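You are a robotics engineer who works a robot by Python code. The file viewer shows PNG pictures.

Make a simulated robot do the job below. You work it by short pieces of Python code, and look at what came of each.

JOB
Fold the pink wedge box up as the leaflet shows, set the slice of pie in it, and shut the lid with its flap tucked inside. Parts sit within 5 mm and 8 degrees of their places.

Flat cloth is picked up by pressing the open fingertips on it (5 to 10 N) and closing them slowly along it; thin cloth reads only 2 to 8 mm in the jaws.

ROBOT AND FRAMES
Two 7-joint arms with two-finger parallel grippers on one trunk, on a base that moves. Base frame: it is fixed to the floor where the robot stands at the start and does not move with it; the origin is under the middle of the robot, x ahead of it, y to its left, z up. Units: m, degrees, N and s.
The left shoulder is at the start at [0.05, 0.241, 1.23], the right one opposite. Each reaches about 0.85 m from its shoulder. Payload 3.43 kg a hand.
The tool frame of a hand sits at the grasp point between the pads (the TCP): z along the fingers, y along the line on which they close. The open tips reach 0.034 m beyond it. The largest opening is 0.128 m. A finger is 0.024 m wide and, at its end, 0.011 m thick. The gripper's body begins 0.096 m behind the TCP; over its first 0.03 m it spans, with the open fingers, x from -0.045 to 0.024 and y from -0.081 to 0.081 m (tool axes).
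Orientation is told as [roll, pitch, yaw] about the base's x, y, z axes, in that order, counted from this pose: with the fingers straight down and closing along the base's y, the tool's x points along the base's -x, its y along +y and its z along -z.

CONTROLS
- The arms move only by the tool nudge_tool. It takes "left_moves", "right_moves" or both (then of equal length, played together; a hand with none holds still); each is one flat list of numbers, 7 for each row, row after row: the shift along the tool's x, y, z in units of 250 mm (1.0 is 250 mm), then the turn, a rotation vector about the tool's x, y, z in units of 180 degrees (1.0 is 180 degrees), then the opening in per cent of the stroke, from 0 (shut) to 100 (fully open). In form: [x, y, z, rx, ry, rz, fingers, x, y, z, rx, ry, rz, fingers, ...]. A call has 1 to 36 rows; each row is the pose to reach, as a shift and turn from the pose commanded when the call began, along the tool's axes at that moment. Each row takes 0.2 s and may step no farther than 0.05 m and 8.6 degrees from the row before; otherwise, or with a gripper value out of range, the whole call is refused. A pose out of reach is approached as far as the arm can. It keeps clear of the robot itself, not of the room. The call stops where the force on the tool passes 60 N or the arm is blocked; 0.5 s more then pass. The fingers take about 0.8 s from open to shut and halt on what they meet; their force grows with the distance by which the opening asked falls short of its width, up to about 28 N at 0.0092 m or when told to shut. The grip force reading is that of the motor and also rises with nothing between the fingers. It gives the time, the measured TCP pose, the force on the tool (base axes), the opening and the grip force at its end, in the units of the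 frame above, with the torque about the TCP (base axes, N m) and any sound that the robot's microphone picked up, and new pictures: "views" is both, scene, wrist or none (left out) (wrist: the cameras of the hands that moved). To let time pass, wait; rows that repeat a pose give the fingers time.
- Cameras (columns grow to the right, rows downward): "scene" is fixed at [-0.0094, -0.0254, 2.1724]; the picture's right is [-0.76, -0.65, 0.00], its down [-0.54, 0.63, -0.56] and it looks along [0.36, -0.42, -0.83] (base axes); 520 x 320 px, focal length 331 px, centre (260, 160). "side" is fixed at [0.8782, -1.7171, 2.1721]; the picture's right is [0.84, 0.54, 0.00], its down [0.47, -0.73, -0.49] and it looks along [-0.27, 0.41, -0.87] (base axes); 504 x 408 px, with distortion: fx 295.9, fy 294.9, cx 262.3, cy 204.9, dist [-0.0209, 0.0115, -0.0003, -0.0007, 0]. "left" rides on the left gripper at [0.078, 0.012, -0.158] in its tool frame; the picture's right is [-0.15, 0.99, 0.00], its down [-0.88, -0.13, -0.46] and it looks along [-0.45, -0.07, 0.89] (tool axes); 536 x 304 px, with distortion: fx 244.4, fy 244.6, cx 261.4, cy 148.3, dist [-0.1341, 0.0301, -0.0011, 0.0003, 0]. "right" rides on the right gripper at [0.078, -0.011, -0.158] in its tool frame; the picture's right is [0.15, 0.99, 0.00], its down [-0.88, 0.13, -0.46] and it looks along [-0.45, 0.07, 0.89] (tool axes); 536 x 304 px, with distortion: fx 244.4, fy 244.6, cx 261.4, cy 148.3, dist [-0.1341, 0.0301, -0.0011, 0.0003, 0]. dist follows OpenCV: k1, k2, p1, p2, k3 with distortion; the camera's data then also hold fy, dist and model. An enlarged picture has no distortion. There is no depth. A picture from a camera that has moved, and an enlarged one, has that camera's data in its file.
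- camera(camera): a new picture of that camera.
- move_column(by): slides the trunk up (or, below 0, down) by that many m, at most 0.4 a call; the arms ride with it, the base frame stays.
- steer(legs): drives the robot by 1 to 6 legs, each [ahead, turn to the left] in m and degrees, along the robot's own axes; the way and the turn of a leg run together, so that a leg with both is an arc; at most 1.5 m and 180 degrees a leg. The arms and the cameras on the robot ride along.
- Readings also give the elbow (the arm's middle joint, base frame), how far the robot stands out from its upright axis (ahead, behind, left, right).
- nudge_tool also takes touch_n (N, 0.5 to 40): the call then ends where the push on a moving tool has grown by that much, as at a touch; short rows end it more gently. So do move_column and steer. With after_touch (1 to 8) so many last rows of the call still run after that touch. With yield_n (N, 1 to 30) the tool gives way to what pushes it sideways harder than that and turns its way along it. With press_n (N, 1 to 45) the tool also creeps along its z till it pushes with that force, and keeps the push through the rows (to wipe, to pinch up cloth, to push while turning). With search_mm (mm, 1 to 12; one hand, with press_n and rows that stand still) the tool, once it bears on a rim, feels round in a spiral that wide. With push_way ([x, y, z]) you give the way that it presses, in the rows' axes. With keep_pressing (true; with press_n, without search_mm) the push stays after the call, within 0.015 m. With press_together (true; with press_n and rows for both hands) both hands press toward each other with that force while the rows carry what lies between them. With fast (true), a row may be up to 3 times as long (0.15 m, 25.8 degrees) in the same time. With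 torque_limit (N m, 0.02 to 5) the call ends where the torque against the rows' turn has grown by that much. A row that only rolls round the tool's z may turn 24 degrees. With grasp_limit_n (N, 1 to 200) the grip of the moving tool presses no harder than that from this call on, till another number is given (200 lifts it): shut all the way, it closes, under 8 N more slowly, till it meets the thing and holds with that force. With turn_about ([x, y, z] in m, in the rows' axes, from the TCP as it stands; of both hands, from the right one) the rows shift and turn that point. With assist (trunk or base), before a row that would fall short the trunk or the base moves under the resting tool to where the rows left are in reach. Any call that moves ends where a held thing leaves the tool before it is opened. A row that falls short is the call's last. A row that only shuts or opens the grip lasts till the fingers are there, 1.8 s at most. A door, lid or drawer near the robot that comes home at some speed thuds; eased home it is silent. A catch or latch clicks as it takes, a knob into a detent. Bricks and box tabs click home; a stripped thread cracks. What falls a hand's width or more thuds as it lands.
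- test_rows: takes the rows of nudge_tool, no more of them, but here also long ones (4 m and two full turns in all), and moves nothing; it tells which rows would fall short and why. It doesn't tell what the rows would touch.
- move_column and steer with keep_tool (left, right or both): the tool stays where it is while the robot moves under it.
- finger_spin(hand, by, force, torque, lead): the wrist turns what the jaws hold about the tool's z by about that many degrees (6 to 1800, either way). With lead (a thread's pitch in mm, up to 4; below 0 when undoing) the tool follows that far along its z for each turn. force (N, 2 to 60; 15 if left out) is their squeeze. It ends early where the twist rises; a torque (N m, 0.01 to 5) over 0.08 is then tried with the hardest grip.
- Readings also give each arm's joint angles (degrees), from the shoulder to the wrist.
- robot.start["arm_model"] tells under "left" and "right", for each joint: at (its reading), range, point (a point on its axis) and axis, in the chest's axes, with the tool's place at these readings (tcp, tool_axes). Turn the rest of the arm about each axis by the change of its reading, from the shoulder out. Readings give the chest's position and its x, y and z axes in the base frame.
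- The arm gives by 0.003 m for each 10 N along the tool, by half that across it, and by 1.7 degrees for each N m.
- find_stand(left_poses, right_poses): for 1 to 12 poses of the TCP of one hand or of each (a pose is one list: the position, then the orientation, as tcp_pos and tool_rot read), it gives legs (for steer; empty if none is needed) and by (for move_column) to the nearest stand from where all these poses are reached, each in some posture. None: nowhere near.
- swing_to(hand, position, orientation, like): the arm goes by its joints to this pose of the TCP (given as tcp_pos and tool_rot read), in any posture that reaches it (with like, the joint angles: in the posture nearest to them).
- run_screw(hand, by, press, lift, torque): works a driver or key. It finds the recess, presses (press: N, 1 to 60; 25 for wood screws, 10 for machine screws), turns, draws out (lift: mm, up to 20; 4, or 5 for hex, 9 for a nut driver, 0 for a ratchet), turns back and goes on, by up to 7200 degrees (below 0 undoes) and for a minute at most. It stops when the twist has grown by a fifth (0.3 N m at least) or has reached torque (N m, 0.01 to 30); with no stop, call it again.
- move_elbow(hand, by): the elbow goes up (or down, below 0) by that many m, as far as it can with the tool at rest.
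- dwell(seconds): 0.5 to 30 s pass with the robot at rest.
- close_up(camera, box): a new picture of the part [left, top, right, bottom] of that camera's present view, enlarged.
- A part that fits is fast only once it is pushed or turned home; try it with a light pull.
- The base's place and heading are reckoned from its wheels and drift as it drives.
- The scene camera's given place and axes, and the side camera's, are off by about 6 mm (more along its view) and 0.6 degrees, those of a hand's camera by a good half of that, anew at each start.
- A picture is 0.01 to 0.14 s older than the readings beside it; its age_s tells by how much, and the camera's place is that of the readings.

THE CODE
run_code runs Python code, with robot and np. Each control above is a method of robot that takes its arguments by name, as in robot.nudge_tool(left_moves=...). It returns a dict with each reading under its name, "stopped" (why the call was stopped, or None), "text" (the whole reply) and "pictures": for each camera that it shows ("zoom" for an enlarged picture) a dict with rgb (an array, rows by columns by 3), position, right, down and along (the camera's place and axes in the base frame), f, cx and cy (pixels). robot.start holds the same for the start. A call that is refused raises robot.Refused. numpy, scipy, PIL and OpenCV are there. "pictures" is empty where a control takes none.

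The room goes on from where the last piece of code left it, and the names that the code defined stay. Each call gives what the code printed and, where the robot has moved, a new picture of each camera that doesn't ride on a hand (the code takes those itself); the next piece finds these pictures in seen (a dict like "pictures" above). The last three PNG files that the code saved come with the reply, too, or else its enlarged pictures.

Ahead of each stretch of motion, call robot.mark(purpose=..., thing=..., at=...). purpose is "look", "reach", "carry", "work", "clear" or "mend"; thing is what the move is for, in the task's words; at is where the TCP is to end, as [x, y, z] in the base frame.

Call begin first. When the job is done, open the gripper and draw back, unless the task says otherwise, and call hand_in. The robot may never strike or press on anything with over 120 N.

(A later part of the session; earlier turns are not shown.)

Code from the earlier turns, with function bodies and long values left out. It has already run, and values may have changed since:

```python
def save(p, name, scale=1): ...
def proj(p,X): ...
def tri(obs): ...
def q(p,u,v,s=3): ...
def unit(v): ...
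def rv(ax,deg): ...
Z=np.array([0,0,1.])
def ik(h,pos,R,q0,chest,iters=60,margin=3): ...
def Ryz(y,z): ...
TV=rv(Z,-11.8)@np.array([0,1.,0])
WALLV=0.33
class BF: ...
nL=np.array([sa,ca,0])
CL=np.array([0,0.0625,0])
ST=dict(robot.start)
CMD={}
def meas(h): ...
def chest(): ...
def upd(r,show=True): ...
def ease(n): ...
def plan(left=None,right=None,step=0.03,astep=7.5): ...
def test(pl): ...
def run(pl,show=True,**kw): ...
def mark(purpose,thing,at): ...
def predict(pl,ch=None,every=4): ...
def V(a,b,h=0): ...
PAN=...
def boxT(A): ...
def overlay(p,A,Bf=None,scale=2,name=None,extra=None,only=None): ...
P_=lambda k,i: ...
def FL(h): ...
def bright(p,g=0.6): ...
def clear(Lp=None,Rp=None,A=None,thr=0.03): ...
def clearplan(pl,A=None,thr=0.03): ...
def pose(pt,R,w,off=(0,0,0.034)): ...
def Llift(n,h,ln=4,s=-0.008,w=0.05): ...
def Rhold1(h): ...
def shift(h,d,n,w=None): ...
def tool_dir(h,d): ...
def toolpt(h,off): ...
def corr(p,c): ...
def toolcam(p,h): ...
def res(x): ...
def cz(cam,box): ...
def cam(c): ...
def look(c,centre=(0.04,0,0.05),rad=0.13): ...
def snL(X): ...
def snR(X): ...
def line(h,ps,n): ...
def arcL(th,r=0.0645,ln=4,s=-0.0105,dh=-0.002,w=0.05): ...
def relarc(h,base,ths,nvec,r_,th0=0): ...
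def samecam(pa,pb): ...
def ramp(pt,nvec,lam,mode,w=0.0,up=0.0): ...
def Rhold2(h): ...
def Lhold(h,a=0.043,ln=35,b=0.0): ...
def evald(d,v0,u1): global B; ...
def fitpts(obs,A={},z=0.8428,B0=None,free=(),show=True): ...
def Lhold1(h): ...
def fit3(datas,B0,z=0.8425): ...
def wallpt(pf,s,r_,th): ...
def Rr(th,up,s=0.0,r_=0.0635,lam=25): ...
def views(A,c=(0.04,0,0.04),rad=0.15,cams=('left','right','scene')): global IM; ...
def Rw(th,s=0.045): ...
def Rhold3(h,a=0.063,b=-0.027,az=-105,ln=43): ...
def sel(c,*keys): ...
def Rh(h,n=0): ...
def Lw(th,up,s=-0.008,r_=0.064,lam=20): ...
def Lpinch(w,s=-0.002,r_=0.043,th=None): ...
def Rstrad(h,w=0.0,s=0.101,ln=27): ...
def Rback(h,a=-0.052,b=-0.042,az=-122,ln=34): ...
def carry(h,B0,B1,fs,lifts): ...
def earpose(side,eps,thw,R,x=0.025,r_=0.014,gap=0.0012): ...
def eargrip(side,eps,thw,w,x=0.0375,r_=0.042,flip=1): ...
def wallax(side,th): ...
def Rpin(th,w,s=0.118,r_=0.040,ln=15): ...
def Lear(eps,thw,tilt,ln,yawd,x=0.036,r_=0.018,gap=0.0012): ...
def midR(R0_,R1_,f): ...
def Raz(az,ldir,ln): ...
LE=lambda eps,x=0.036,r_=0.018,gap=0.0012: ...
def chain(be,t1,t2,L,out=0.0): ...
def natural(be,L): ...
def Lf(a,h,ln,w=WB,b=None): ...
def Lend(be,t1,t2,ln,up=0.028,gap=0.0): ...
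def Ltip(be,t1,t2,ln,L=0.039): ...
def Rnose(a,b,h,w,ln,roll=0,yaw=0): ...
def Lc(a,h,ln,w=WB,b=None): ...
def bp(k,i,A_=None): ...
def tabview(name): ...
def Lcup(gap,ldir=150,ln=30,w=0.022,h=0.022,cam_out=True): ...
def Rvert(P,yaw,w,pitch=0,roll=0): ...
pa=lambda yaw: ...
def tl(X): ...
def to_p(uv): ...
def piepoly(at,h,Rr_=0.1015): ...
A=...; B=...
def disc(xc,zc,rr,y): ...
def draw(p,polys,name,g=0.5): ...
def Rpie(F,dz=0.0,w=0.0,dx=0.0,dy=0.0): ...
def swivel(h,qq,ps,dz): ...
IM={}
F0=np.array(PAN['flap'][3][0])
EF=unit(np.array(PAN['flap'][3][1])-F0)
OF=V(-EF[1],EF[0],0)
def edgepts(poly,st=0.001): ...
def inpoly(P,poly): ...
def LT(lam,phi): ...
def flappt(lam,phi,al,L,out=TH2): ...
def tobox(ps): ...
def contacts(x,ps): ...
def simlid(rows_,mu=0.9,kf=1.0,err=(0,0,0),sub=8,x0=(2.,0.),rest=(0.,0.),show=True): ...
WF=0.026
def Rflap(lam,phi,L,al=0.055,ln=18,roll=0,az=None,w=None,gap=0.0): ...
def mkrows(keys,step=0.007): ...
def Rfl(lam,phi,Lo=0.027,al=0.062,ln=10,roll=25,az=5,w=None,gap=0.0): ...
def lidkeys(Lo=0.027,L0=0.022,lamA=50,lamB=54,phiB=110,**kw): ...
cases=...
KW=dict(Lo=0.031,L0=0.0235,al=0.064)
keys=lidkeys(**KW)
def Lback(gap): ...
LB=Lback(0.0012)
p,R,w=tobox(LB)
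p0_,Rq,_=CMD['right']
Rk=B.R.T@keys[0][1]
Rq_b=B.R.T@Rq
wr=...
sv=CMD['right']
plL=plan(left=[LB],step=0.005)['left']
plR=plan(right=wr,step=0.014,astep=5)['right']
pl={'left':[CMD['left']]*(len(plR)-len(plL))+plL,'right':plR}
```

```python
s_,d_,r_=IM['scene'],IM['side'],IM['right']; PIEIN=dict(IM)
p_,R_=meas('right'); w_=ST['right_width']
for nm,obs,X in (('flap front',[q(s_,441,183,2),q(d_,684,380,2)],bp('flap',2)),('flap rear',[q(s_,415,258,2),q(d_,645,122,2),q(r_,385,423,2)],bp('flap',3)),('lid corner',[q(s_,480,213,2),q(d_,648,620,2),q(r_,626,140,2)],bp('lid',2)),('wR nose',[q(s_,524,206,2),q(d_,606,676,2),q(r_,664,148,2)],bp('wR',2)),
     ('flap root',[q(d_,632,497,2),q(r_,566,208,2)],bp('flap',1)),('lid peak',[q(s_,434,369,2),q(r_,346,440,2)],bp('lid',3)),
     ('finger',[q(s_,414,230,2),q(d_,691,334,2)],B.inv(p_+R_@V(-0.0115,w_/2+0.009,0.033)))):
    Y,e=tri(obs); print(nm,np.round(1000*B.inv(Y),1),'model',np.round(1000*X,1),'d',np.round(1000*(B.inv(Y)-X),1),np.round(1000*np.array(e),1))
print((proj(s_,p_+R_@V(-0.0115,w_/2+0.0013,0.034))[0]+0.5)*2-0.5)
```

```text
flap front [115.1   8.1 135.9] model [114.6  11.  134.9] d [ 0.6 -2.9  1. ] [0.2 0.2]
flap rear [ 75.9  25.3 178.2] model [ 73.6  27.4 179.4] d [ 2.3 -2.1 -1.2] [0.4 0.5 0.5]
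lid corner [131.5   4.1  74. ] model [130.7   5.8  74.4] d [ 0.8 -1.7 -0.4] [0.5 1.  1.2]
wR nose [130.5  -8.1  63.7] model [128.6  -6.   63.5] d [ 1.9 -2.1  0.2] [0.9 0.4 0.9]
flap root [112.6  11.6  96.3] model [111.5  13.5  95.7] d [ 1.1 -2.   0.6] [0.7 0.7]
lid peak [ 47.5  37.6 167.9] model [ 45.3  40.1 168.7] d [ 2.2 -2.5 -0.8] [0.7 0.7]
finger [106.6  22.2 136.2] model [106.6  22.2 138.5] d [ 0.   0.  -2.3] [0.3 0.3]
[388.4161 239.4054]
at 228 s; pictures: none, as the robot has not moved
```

```python
B=BF(B.p(V(0.0013,-0.002,0)),B.yaw)
keys=lidkeys(**KW)
mark('work','lid and flap of the box',keys[-1][0])
pl=plan(right=keys[1:5],step=0.007); print(len(pl['right']))
r=run(pl)
A.update(lid=53,flap=40)
views(A,c=(0.065,-0.01,0.085),rad=0.085,cams=('right','scene','side'))
```

```text
16
>> right joints allow a turn about the tool's z of: [280.0, -60.0]
>> stops so far: 1
l tip(box mm) [-1.  61.4 23.6] err [-0.3 -1.   0.1] F(box) [-0.1 -0.6  0. ] M [-0.02  0.03 -0.01] w 0.0224 0.1 q [ 46.  34. -62. 107.  60. -64. 156.] elb [0.18 0.21 1.05]
r tip(box mm) [ 87.8 -24.4 101.1] err [1.  0.6 0.2] F(box) [-0.5  0.3  0.7] M [-0.02  0.02  0.01] w 0.0272 0.1 q [  70.   43.  -70.   94.   93.  -76. -109.] elb [ 0.49 -0.57  1.15]
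t 231.4 elbow-wall 0.029 chest z 1.2273 stopped None
at 231 s; pictures: scene, side, a.png, b.png, c.png
```

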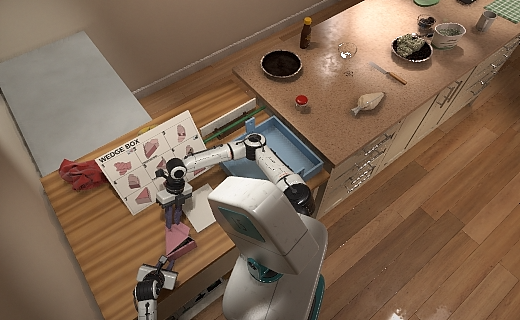

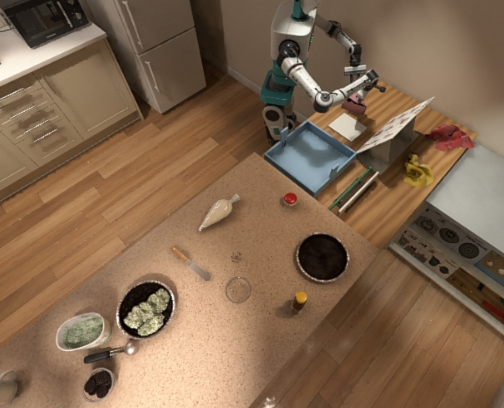

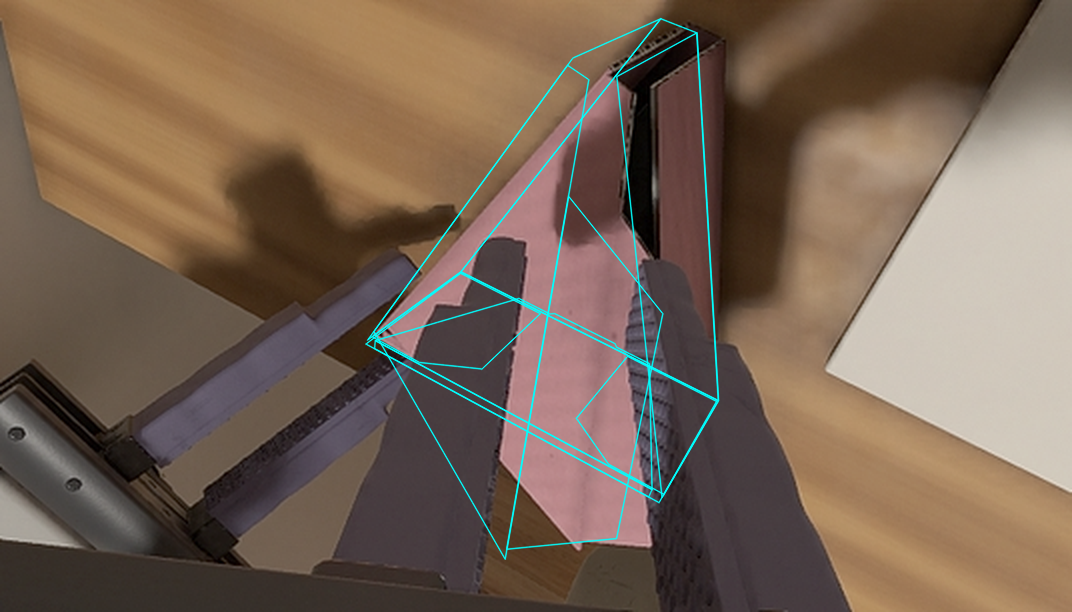

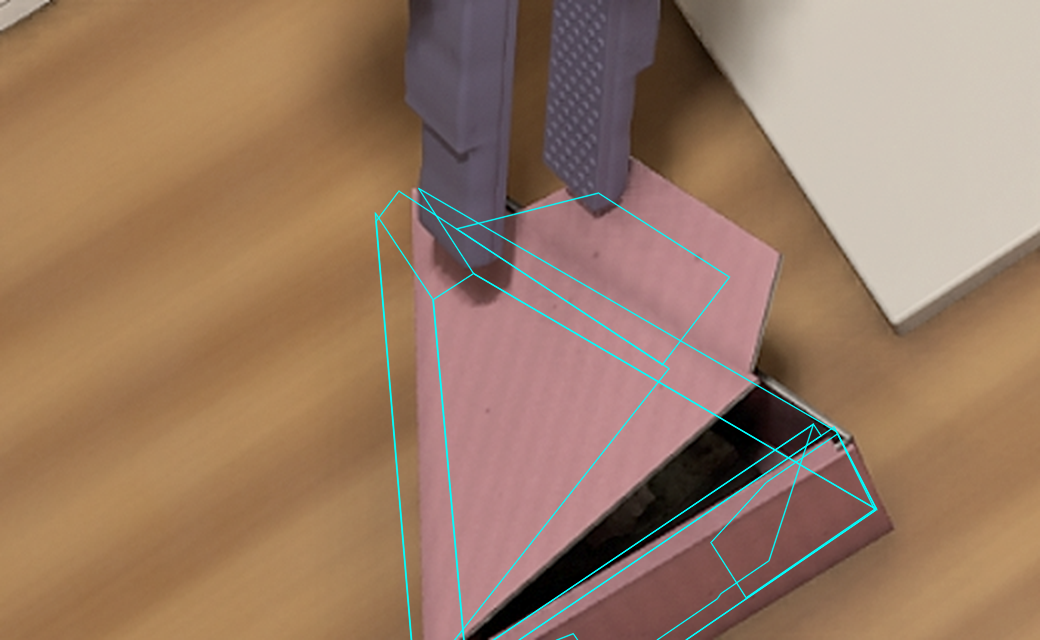

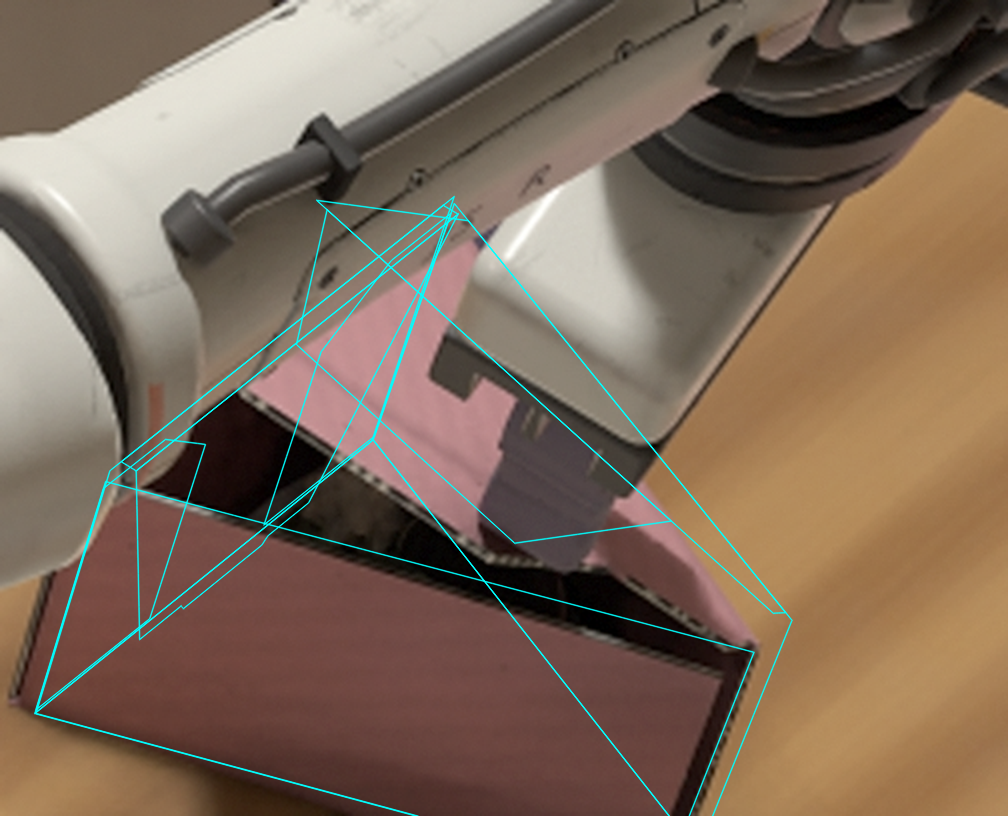

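```python
s_,d_,r_=IM['scene'],IM['side'],IM['right']
Bn,An=fitpts([(s_,(632,157),2,'flap',P_('flap',2)),(s_,(781,254),2,'flap',P_('flap',3)),(s_,(758,380),2,'lid',P_('lid',3)),(s_,(852,443),2,'back',P_('back',2)),(s_,(891,528),2,'base',P_('base',1)),(s_,(414,190),2,'lid',P_('lid',1)),
 (r_,(580,549),2,'lid',P_('lid',3)),(r_,(634,94),2,'lid',P_('lid',2)),(r_,(622,214),2,'flap',P_('flap',1)),(r_,(655,87),2,'wR',P_('wR',2)),(r_,(723,41),2,'base',P_('base',2)),(r_,(689,25),2,'base',P_('base',3)),(r_,(612,69),2,'wL',P_('wL',2)),
 (d_,(241,395),2,'flap',P_('flap',3)),(d_,(490,560),2,'flap',P_('flap',2)),(d_,(723,672),2,'wR',P_('wR',2)),(d_,(17,703),2,'base',P_('base',1))],A,z=0.8418,free=('wL','wR','lid','flap'))
print(np.round(1000*B.inv(Bn.O),1),Bn.yaw-B.yaw)
overlay(bright(look('scene',(0.05,0,0.05),0.11),0.7),An,Bn,2,'a.png')
overlay(bright(look('left',(0.02,0.03,0.05),0.09),0.7),An,Bn,2,'b.png')
save(bright(look('right',(0.125,-0.008,0.04),0.045),0.5),'c.png',2)
p_,R_=meas('right'); w_=ST['right_width']; T_=boxT(An)['flap']
for sx in (-1,1):
    for yy in (0,0.0098):
        l=(Bn.inv(p_+R_@V(sx*0.012,w_/2+yy,0.034))-T_[1])@T_[0]-F0; print(sx,yy,'al %.1f L %.1f out %.1f'%(1000*l@EF,1000*l@OF,-1000*l[2]))
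```

```text
O [ 0.5132 -0.1466  0.8418] u,v 0.5323 -0.0385 yaw -15.73 {'wL': np.float64(91.0), 'wR': np.float64(90.1), 'lid': np.float64(65.9), 'flap': np.float64(-0.8)} res mm [-0.3  0.5  0.   2.6 -1.4  2.2 -2.2 -3.2 -1.2 -4.  -0.5  1.5  0.2  0.1  0.5  1.5 -0.4  0.3 -0.6  0.9  1.3  0.7  0.5  0.2  0.1  1.1  0.2 -0.4  0.3 -0.1  0.8
  1.5  0.5  1.6]
[ 1.1 -1.7  0. ] -3.8366038647315577
-1 0 al 68.1 L 13.1 out 9.0
-1 0.0098 al 67.6 L 20.1 out 2.1
1 0 al 91.7 L 16.6 out 10.9
1 0.0098 al 91.3 L 23.6 out 4.0
at 231 s; pictures: a.png, b.png, c.png
```

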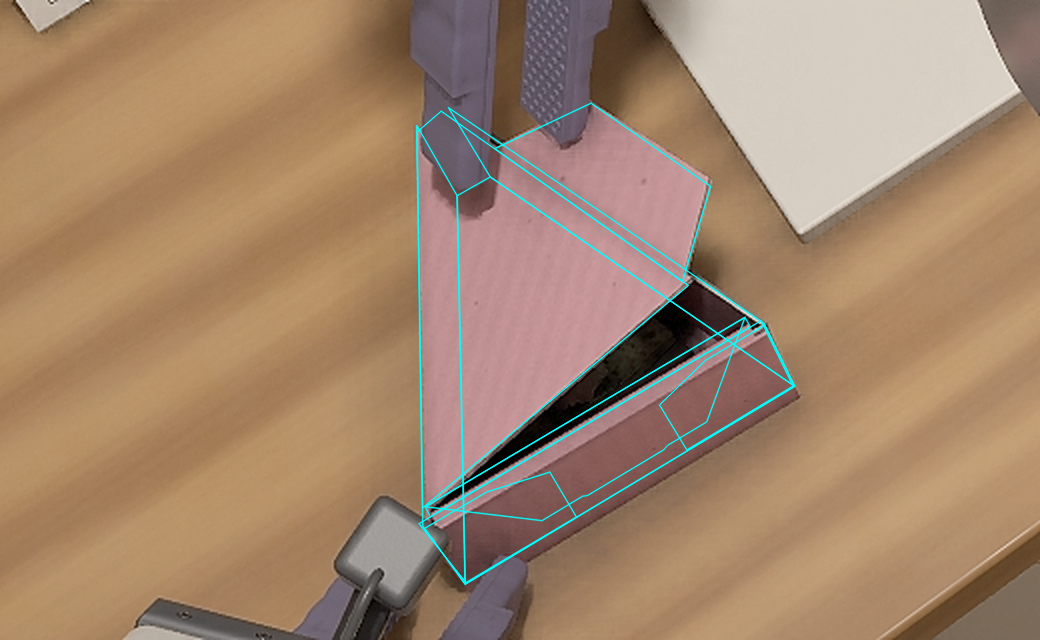

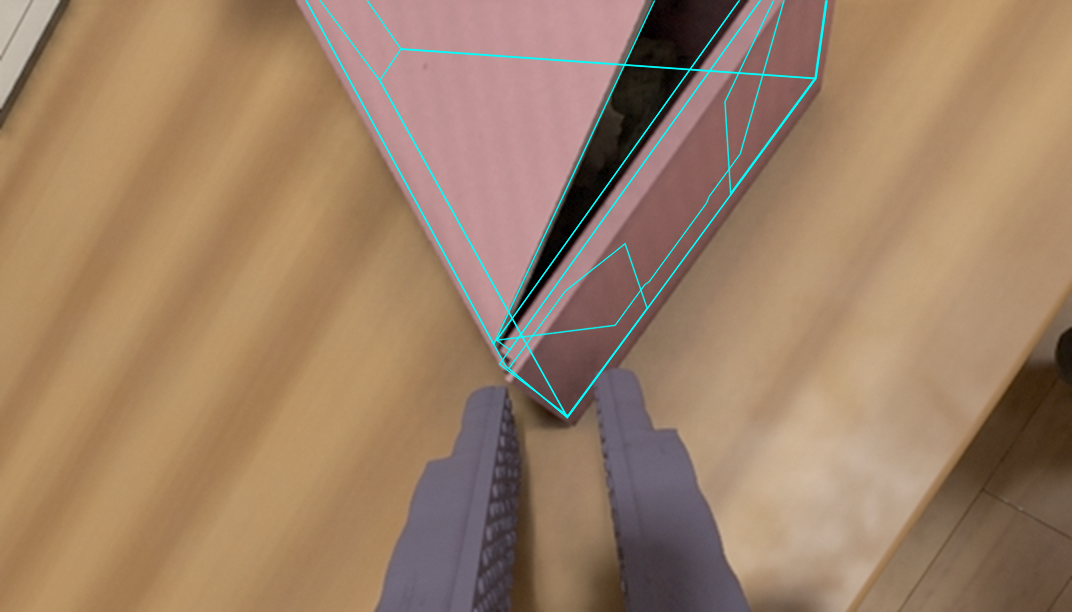

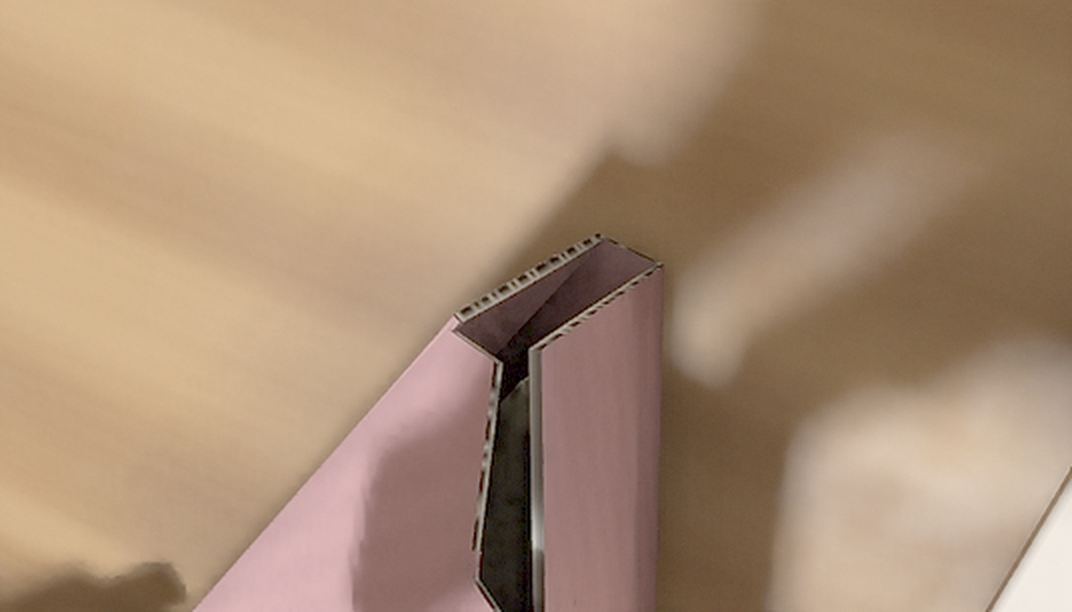

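```python
Y={}
for nm,obs in (('tipR',[q(s_,781,254,2),q(d_,241,395,2)]),('tipF',[q(s_,632,157,2),q(d_,490,560,2)]),('peak',[q(s_,758,380,2),q(r_,580,549,2)]),('rootF',[q(s_,520,210,2),q(r_,622,214,2),q(d_,600,565,2)]),('corner',[q(r_,634,94,2),q(d_,733,648,2)]),('hingeF',[q(s_,414,190,2),q(r_,611,73,2),q(d_,757,647,2)]),('wRn',[q(r_,655,87,2),q(d_,723,672,2)])):
    X,e=tri(obs); Y[nm]=Bn.inv(X); print(nm,np.round(1000*Y[nm],1),np.round(1000*np.array(e),1))
for k,i in (('flap',3),('flap',2),('lid',3),('flap',1),('lid',2),('lid',1),('wR',2)): print(k,i,np.round(1000*bp(k,i,An),1))
hR=bp('lid',0,An); nl=unit(np.cross(Y['peak']-hR,Y['hingeF']-hR)); print(nl,[round(1000*(Y[k]-hR)@nl,1) for k in Y])
```

```text
tipR [ 33.4 -69.4 111.1] [0.5 0.5]
tipF [ 89.  -48.5  92.7] [0.1 0.1]
peak [  8.5 -47.7 106. ] [1. 1.]
rootF [ 98.9 -15.5  77.8] [1.1 2.2 1.9]
corner [126.7  -3.3  68. ] [0.4 0.4]
hingeF [127.5   5.6  63.9] [0.1 0.3 0.2]
wRn [128.9  -7.   64.7] [1. 1.]
flap 3 [ 32.1 -68.  109.8]
flap 2 [ 88.9 -48.   92.4]
lid 3 [  7.6 -46.8 105.2]
flap 1 [ 99.7 -13.6  76.6]
lid 2 [126.5  -3.9  68.2]
lid 1 [126.1   6.4  64.3]
wR 2 [128.8  -6.4  63.5]
[0.162  0.3636 0.9174] [np.float64(0.9), np.float64(0.6), np.float64(-0.0), np.float64(0.5), np.float64(0.5), np.float64(-0.0), np.float64(-3.5)]
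at 231 s; pictures: none, as the robot has not moved
```

```python
r=robot.dwell(seconds=1.0); upd(r,False)
for k in r:
    if 'force' in k: print(k,np.round(np.array(r[k])@B.R,2) if np.ndim(r[k]) else r[k])
B,A=Bn,An
save(bright(look('scene',(0.08,-0.04,0.09),0.025),0.6),'a.png',2)
save(bright(look('right',(0.085,-0.03,0.09),0.03),0.6),'b.png',2)
save(bright(look('side',(0.07,-0.04,0.09),0.05),0.6),'c.png',2)
```

```text
left_force [0.95 0.81 0.1 ]
left_mean force [-0.1  -0.07  0.01]
left_finger_force 0.0
right_force [ 0.86  0.28 -0.3 ]
right_mean force [ 0.23 -0.01  0.28]
right_finger_force 0.2
at 232 s; pictures: scene, side, a.png, b.png, c.png
```

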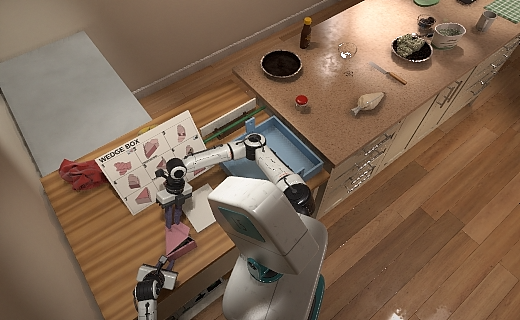

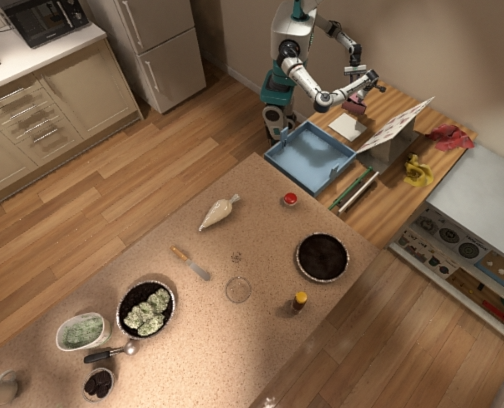

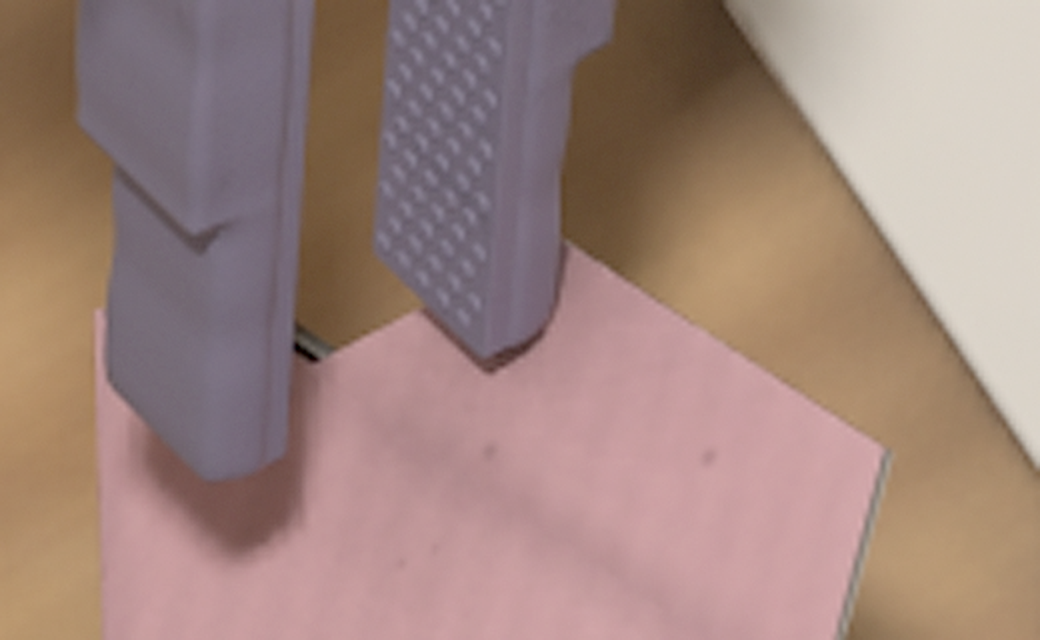

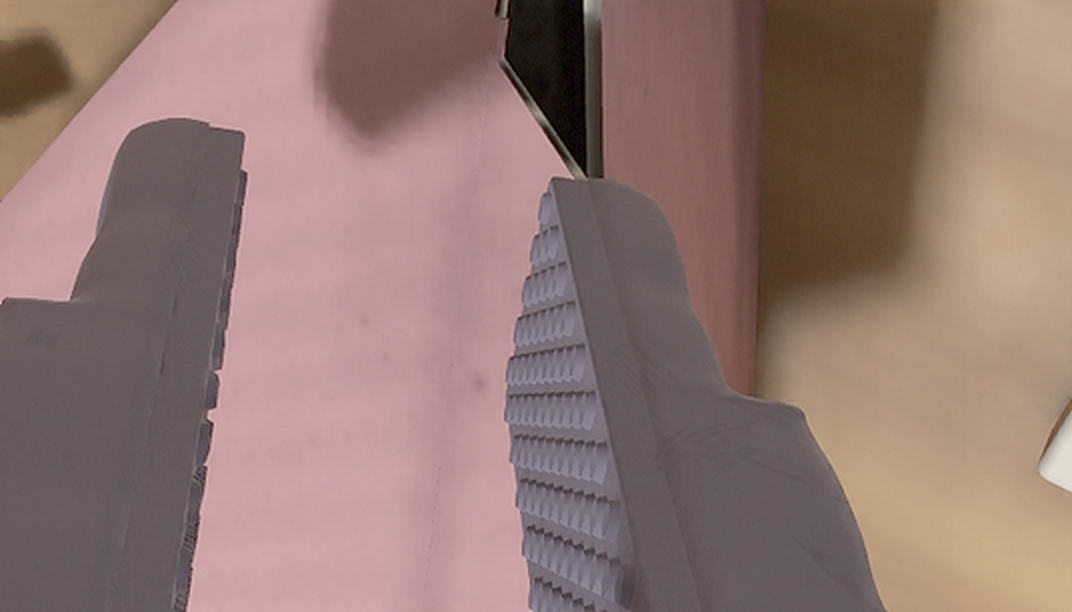

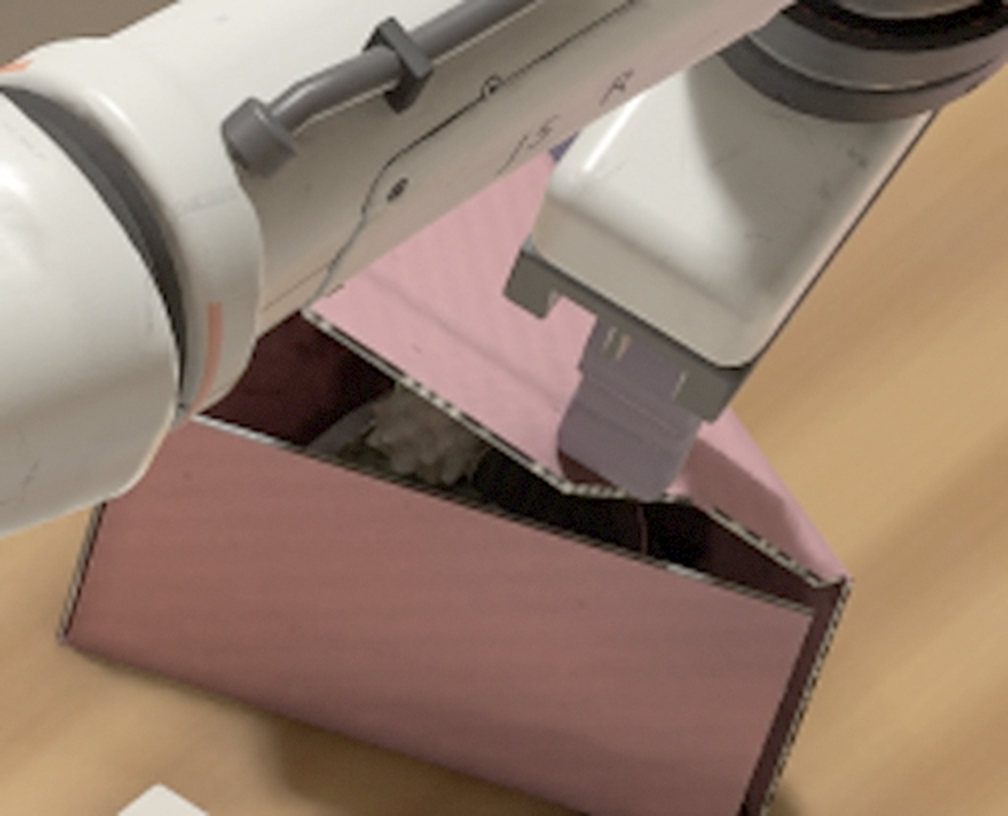

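```python
LE0=np.array(PAN['lid'][3][0]); LEe=unit(np.array(PAN['lid'][3][3])-LE0); LEi=V(LEe[1],-LEe[0],0)
def Llid(lam,depth,w,along=0.076,skew=8):
    T_=LT(lam,0)['lid']; zf=rv(Z,-skew)@LEi
    R=Ryz(T_[0]@Z,T_[0]@zf)
    if R[1,0]>0: R=Ryz(-T_[0]@Z,T_[0]@zf)
    return pose(T_[0]@(LE0+along*LEe+depth*zf)+T_[1],R,w)
ps=Llid(50,0.018,0.0); print(np.round(B.R.T@ps[1],2),np.round(1000*B.inv(ps[0]+0.034*ps[1][:,2])))
pre=Llid(50,-0.014,0.024); Lp,LR,_=CMD['left']
wl=[(Lp-0.022*LR[:,2]+B.d(V(-0.008,0.006,0)),LR,0.022),pose(V(-0.035,0.045,0.082),midR(B.R.T@LR,B.R.T@pre[1],0.5),0.024),pre]
wrr=[Rfl(58,0,0.022,al=0.062,gap=0.0005),Rfl(50,0,0.025,al=0.056,gap=0.0005)]
pl=plan(left=wl,right=wrr,step=0.014,astep=5); print(len(pl['left']))
clearplan(pl,[dict(A,lid=66-16*s) for s in ease(len(pl['left']))],0.02); predict(pl,every=3); test(pl)
qq=ST['left_joint angles']
for pp in pl['left']: qq,e,P=ik('left',pp[0],pp[1],qq,chest())
for lam,phi in ((50,0),(50,110),(60,108),(70,95)):
    ps=Llid(lam,0.018,0.001); qq,e,P=ik('left',ps[0],ps[1],qq,chest())
    print(lam,np.round(qq),'%.4f'%e,'wall %.3f'%(WALLV-0.06-P[3]@TV),clear(ps,Rfl(lam,phi,0.025,al=0.056),dict(A,lid=lam,flap=phi),0.015))
```

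```text
[[ 0.21 -0.26  0.94]
 [-0.81 -0.59  0.02]
 [ 0.55 -0.77 -0.33]] [ 28.  -1. 103.]
14
{'Lf+-table': (18, 0), 'Lf+-tabletop': (17, 0), 'Lf+-wL': (16, 0), 'Lf+-eL': (12, 0), 'Lf+-back': (12, 0), 'Lf+-in': (18, 0), 'Lf--wL': (6, 0), 'Lf--eL': (6, 0), 'Lf--back': (6, 0), 'Rf+-lid': (16, 0), 'Rf+-flap': (2, 0), 'Lf+-lid': (15, 13), 'Lf--lid': (19, 13)}
left 2 [ 46.  39. -60. 110.  63. -66. 154.] [0.166 0.224 1.06 ] wall 0.016 err 0.0000
left 5 [ 40.  43. -60. 125.  44. -61. 165.] [0.131 0.233 1.051] wall 0.015 err 0.0000
left 8 [ 28.  39. -57. 133.  19. -61. 169.] [0.104 0.206 1.01 ] wall 0.048 err 0.0000
left 11 [ 17.  31. -59. 133.  -8. -57. 169.] [0.084 0.156 0.967] wall 0.100 err 0.0001
left 13 [ 14.  27. -60. 130. -17. -54. 169.] [0.078 0.133 0.953] wall 0.123 err 0.0000
right 2 [  70.   43.  -70.   95.   92.  -76. -107.] [ 0.492 -0.573  1.154] wall 0.731 err 0.0001
right 5 [  71.   44.  -70.   96.   92.  -76. -104.] [ 0.492 -0.575  1.156] wall 0.732 err 0.0001
right 8 [  71.   44.  -70.   96.   92.  -76. -103.] [ 0.493 -0.574  1.159] wall 0.731 err 0.0000
right 11 [  72.   43.  -69.   96.   92.  -77. -103.] [ 0.494 -0.573  1.161] wall 0.730 err 0.0000
right 13 [  72.   43.  -69.   96.   93.  -77. -103.] [ 0.494 -0.573  1.162] wall 0.730 err 0.0000
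every row is in reach 14 rows
50 [ 17.  23. -60. 124. -16. -52. 169.] 0.0000 wall 0.130 {'Lf+-lid': 1, 'Lf--lid': 2, 'Rf+-flap': 2}
50 [ 17.  23. -60. 124. -16. -52. 169.] 0.0000 wall 0.130 {'Lf+-lid': 1, 'Lf+-flap': 15, 'Lf--lid': 2, 'Rf+-lid': 7, 'Rf+-flap': 0, 'Rf--lid': 9}
60 [ 13.  22. -63. 121. -30. -48. 168.] 0.0000 wall 0.144 {'Lf+-lid': 1, 'Lf--lid': 2, 'Rf+-wR': 11, 'Rf+-lid': 7, 'Rf+-flap': 0, 'Rf--lid': 7}
70 [  9.  21. -63. 117. -45. -43. 169.] 0.0002 wall 0.161 {'Lf+-lid': 1, 'Lf+-back': 8, 'Lf+-top': 7, 'Lf+-in': 7, 'Lf--lid': 2, 'Rf+-wR': 4, 'Rf+-lid': 8, 'Rf+-flap': 0, 'Rf--lid': 4, 'Rf--flap': 14}
at 232 s; pictures: scene, side
```

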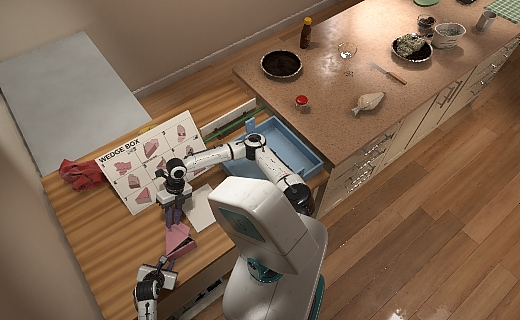

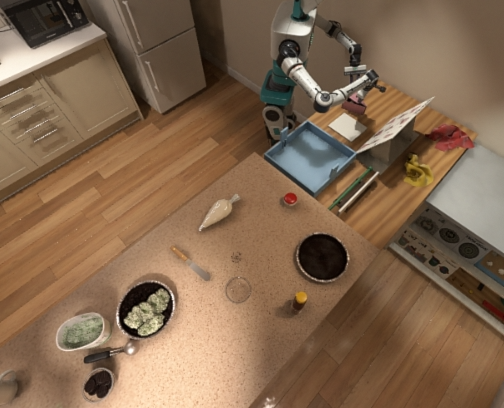

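```python
seq=pl['left']+[Llid(50,d,0.024) for d in (-0.003,0.008,0.018)]+[Llid(l,0.018,0.0) for l in (54,58,62,66,70,72)]+[Llid(70,d,0.01) for d in (0.005,-0.01,-0.03)]
test({'left':seq})
```

```text
left hand would fall short: row 26 (row 26: the arm would meet the robot's body; short by 0.009 m and 0.0 degrees; another posture of the arm reaches the last pose; with assist the robot looks for a place from which the rows are in reach) 26 rows
at 232 s; pictures: scene, side
```

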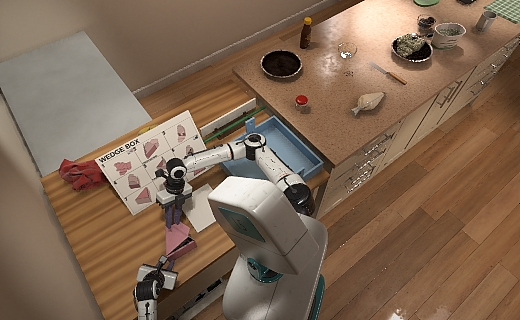

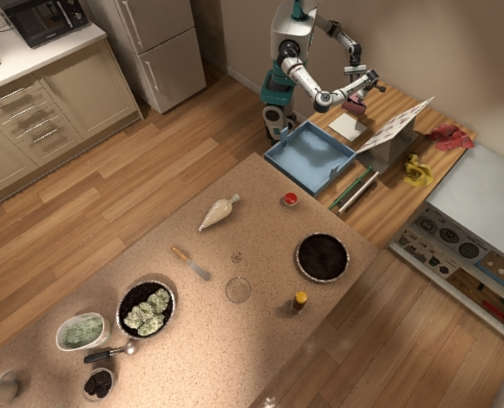

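```python
mark('reach','lid of the box',Llid(50,0.018,0)[0])
r=run(pl)
A.update(lid=50,flap=0)
views(A,c=(0.05,-0.01,0.085),rad=0.09,cams=('left','scene','right'))
```

```text
>> left joints allow a turn about the tool's z of: [360.0, -10.0]
>> right joints allow a turn about the tool's z of: [270.0, -60.0]
>> stops so far: 1
l tip(box mm) [ -0.7  -2.3 113.5] err [ 0.5 -1.8 -0.5] F(box) [-0.2 -0.2 -0.2] M [ 0.03 -0.   -0.04] w 0.0224 0.1 q [ -1.  16. -47. 130. -13. -50. 148.] elb [0.03 0.06 0.93]
r tip(box mm) [ 85.  -12.8 124.2] err [-1.   1.4 -0. ] F(box) [0.3 0.2 0.2] M [ 0.01 -0.01  0.03] w 0.0272 0.1 q [  72.   43.  -69.   96.   92.  -77. -103.] elb [ 0.49 -0.57  1.16]
t 235.8 elbow-wall 0.203 chest z 1.2278 stopped None
at 236 s; pictures: scene, side, a.png, b.png, c.png
```

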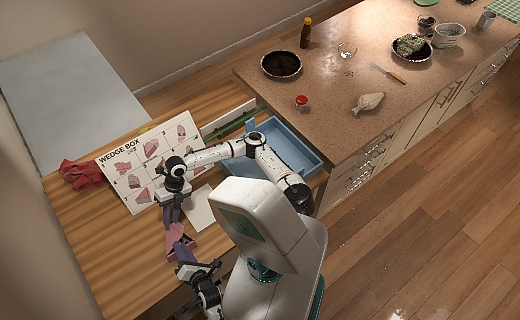

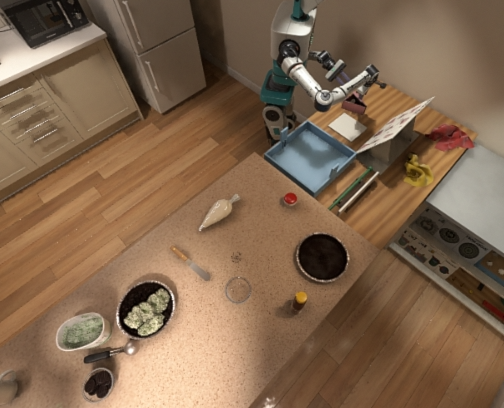

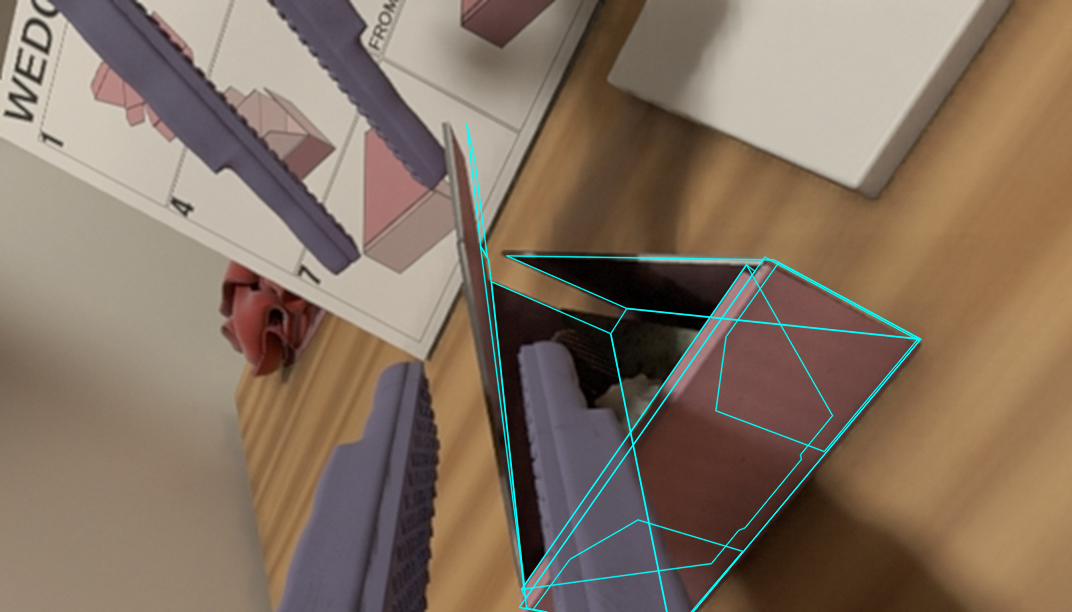

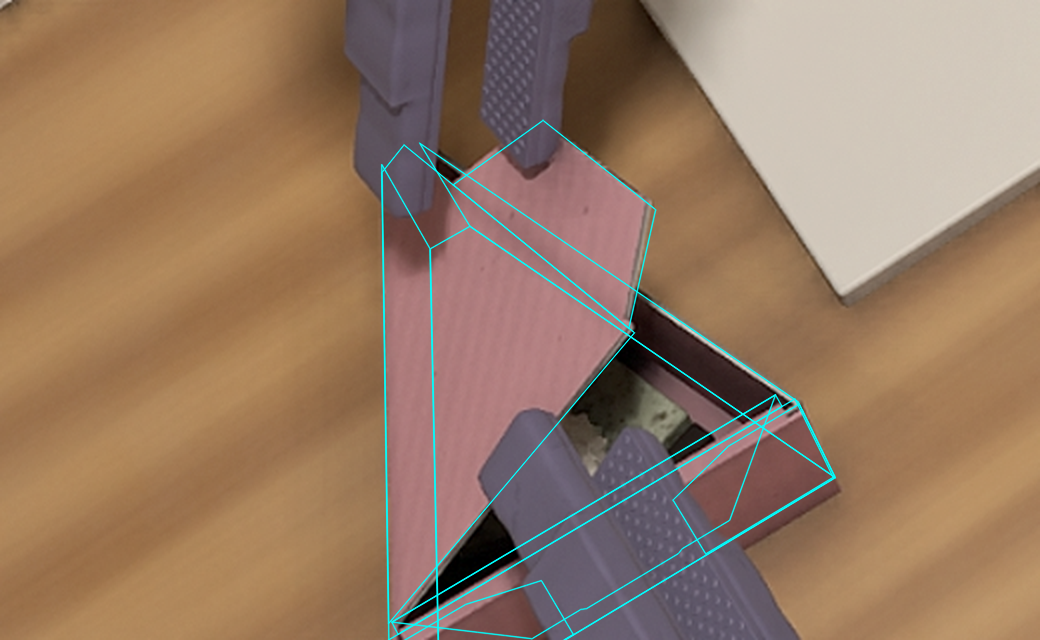

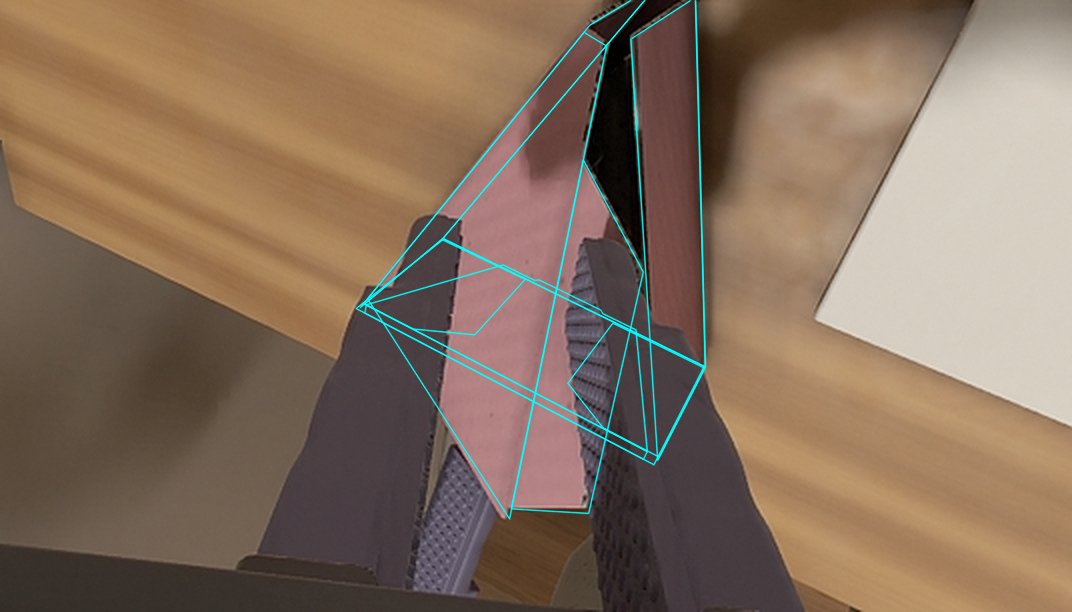

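```python
pl=plan(left=[Llid(50,0.019,0.024)],step=0.012)
r=run(pl,show=False)
r=run({'left':[Llid(50,0.019,0.0)]},grasp_limit_n=200)
keys=[Rfl(50,ph,Lo,al=0.054) for ph,Lo in ((15,0.026),(35,0.027),(55,0.028),(75,0.029),(92,0.029),(108,0.029))]
plF=plan(right=keys,step=0.005); print(len(plF['right']))
for k,ph in zip(keys,(15,35,55,75,92,108)): print(ph,clear(CMD['left'],k,dict(A,flap=ph),0.02))
views(A,c=(0.05,-0.01,0.085),rad=0.09,cams=('left','scene'))
```

```text
>> left joints allow a turn about the tool's z of: [360.0, -10.0]
>> stops so far: 1
l tip(box mm) [ 29.5  -0.7 102.7] err [ 0.  -0.6 -0.2] F(box) [ 0.4 -0.6  0.9] M [-0.01  0.08  0.  ] w 0.0011 27.9 q [  3.  12. -46. 123. -12. -49. 148.] elb [0.06 0.05 0.92]
r tip(box mm) [ 84.9 -12.8 124.4] err [-1.   1.4  0.1] F(box) [-0.9  1.   1. ] M [ 0.02  0.01 -0.03] w 0.0266 0.1 q [  72.   43.  -69.   96.   92.  -77. -103.] elb [ 0.49 -0.57  1.16]
t 239.0 elbow-wall 0.21 chest z 1.2278 stopped None
11
15 {'Lf+-lid': 1, 'Lf+-flap': 19, 'Lf--lid': 2, 'Lf--flap': 19, 'Rf+-lid': 20, 'Rf+-flap': 2}
35 {'Lf+-lid': 1, 'Lf+-flap': 19, 'Lf--lid': 2, 'Lf--flap': 19, 'Rf+-lid': 17, 'Rf+-flap': 2, 'Rf--lid': 17, 'Rf--flap': 17}
55 {'Lf+-lid': 1, 'Lf+-flap': 19, 'Lf--lid': 2, 'Lf--flap': 19, 'Rf+-lid': 16, 'Rf+-flap': 2, 'Rf--lid': 9, 'Rf--flap': 10}
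75 {'Lf+-lid': 1, 'Lf+-flap': 19, 'Lf--lid': 2, 'Lf--flap': 19, 'Rf+-lid': 16, 'Rf+-flap': 1, 'Rf--lid': 5, 'Rf--flap': 9}
92 {'Lf+-lid': 1, 'Lf+-flap': 18, 'Lf--lid': 2, 'Lf--flap': 19, 'Rf+-lid': 13, 'Rf+-flap': 1, 'Rf--lid': 5, 'Rf--flap': 12}
108 {'Lf+-lid': 1, 'Lf+-flap': 15, 'Lf--lid': 2, 'Lf--flap': 19, 'Rf+-wR': 17, 'Rf+-lid': 10, 'Rf+-flap': 0, 'Rf--lid': 5, 'Rf--flap': 15}
at 239 s; pictures: scene, side, a.png, b.png
```

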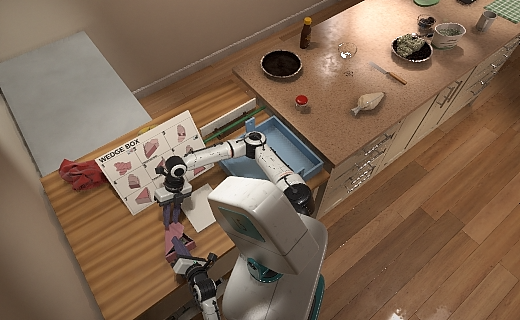

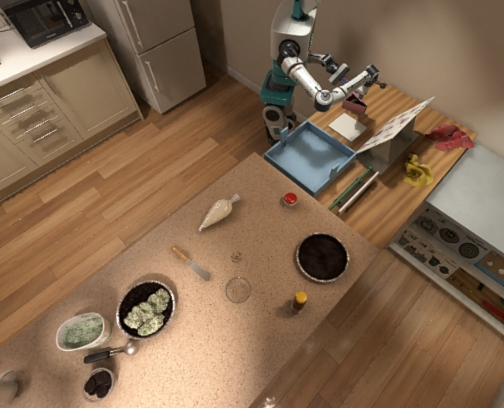

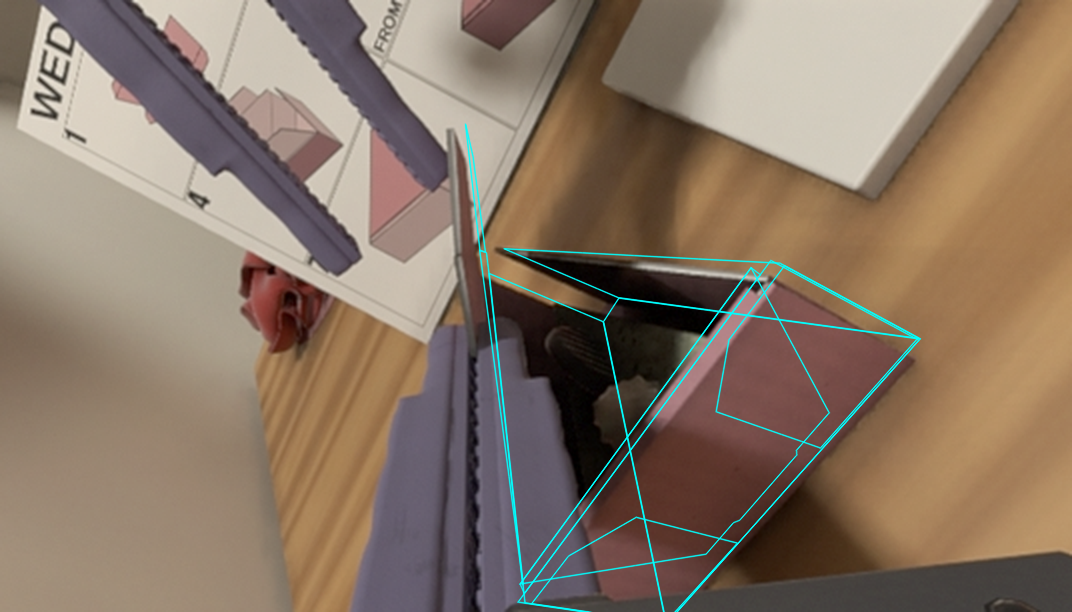

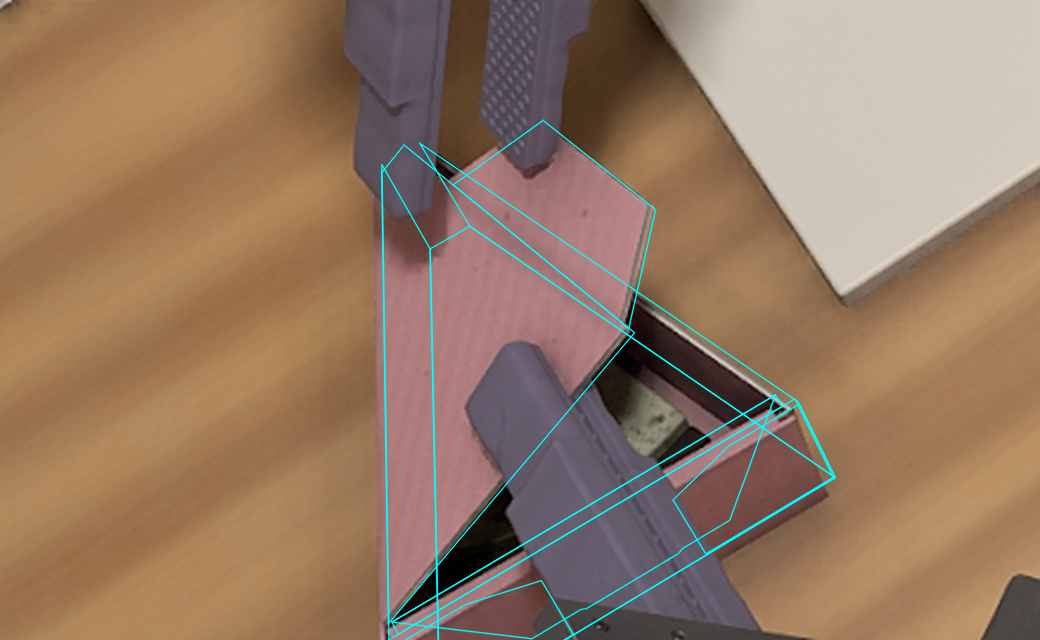

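```python
B_L=B
B=BF(B.p(V(0.0,0.0028,0)),B.yaw)
keys=[Rfl(50,ph,Lo,al=0.054,roll=ro) for ph,Lo,ro in ((15,0.026,27),(35,0.027,29),(55,0.028,31),(75,0.029,32),(92,0.029,32),(106,0.029,32))]
plF=plan(right=keys,step=0.005)
mark('work','flap of the lid',keys[-1][0])
r=run(plF,touch_n=9)
A.update(flap=106)
views(A,c=(0.06,-0.02,0.08),rad=0.075,cams=('left','right','side'))
```

```text
>> right joints allow a turn about the tool's z of: [270.0, -60.0]
>> stops so far: 1
l tip(box mm) [ 29.5  -0.9 105.5] err [0.6 1.9 2.5] F(box) [-1.3  1.8 -0.4] M [0.03 0.15 0.07] w 0.0011 28.2 q [  3.  12. -46. 123. -12. -48. 148.] elb [0.06 0.05 0.92]
r tip(box mm) [ 67.3 -12.1  94.6] err [0.4 0.6 0.6] F(box) [ 0.1 -2.3  1.5] M [-0.04 -0.06  0.06] w 0.0274 0.6 q [  66.   48.  -70.  102.   91.  -66. -105.] elb [ 0.47 -0.6   1.14]
t 241.7 elbow-wall 0.21 chest z 1.2278 stopped None
at 242 s; pictures: scene, side, a.png, b.png, c.png
```

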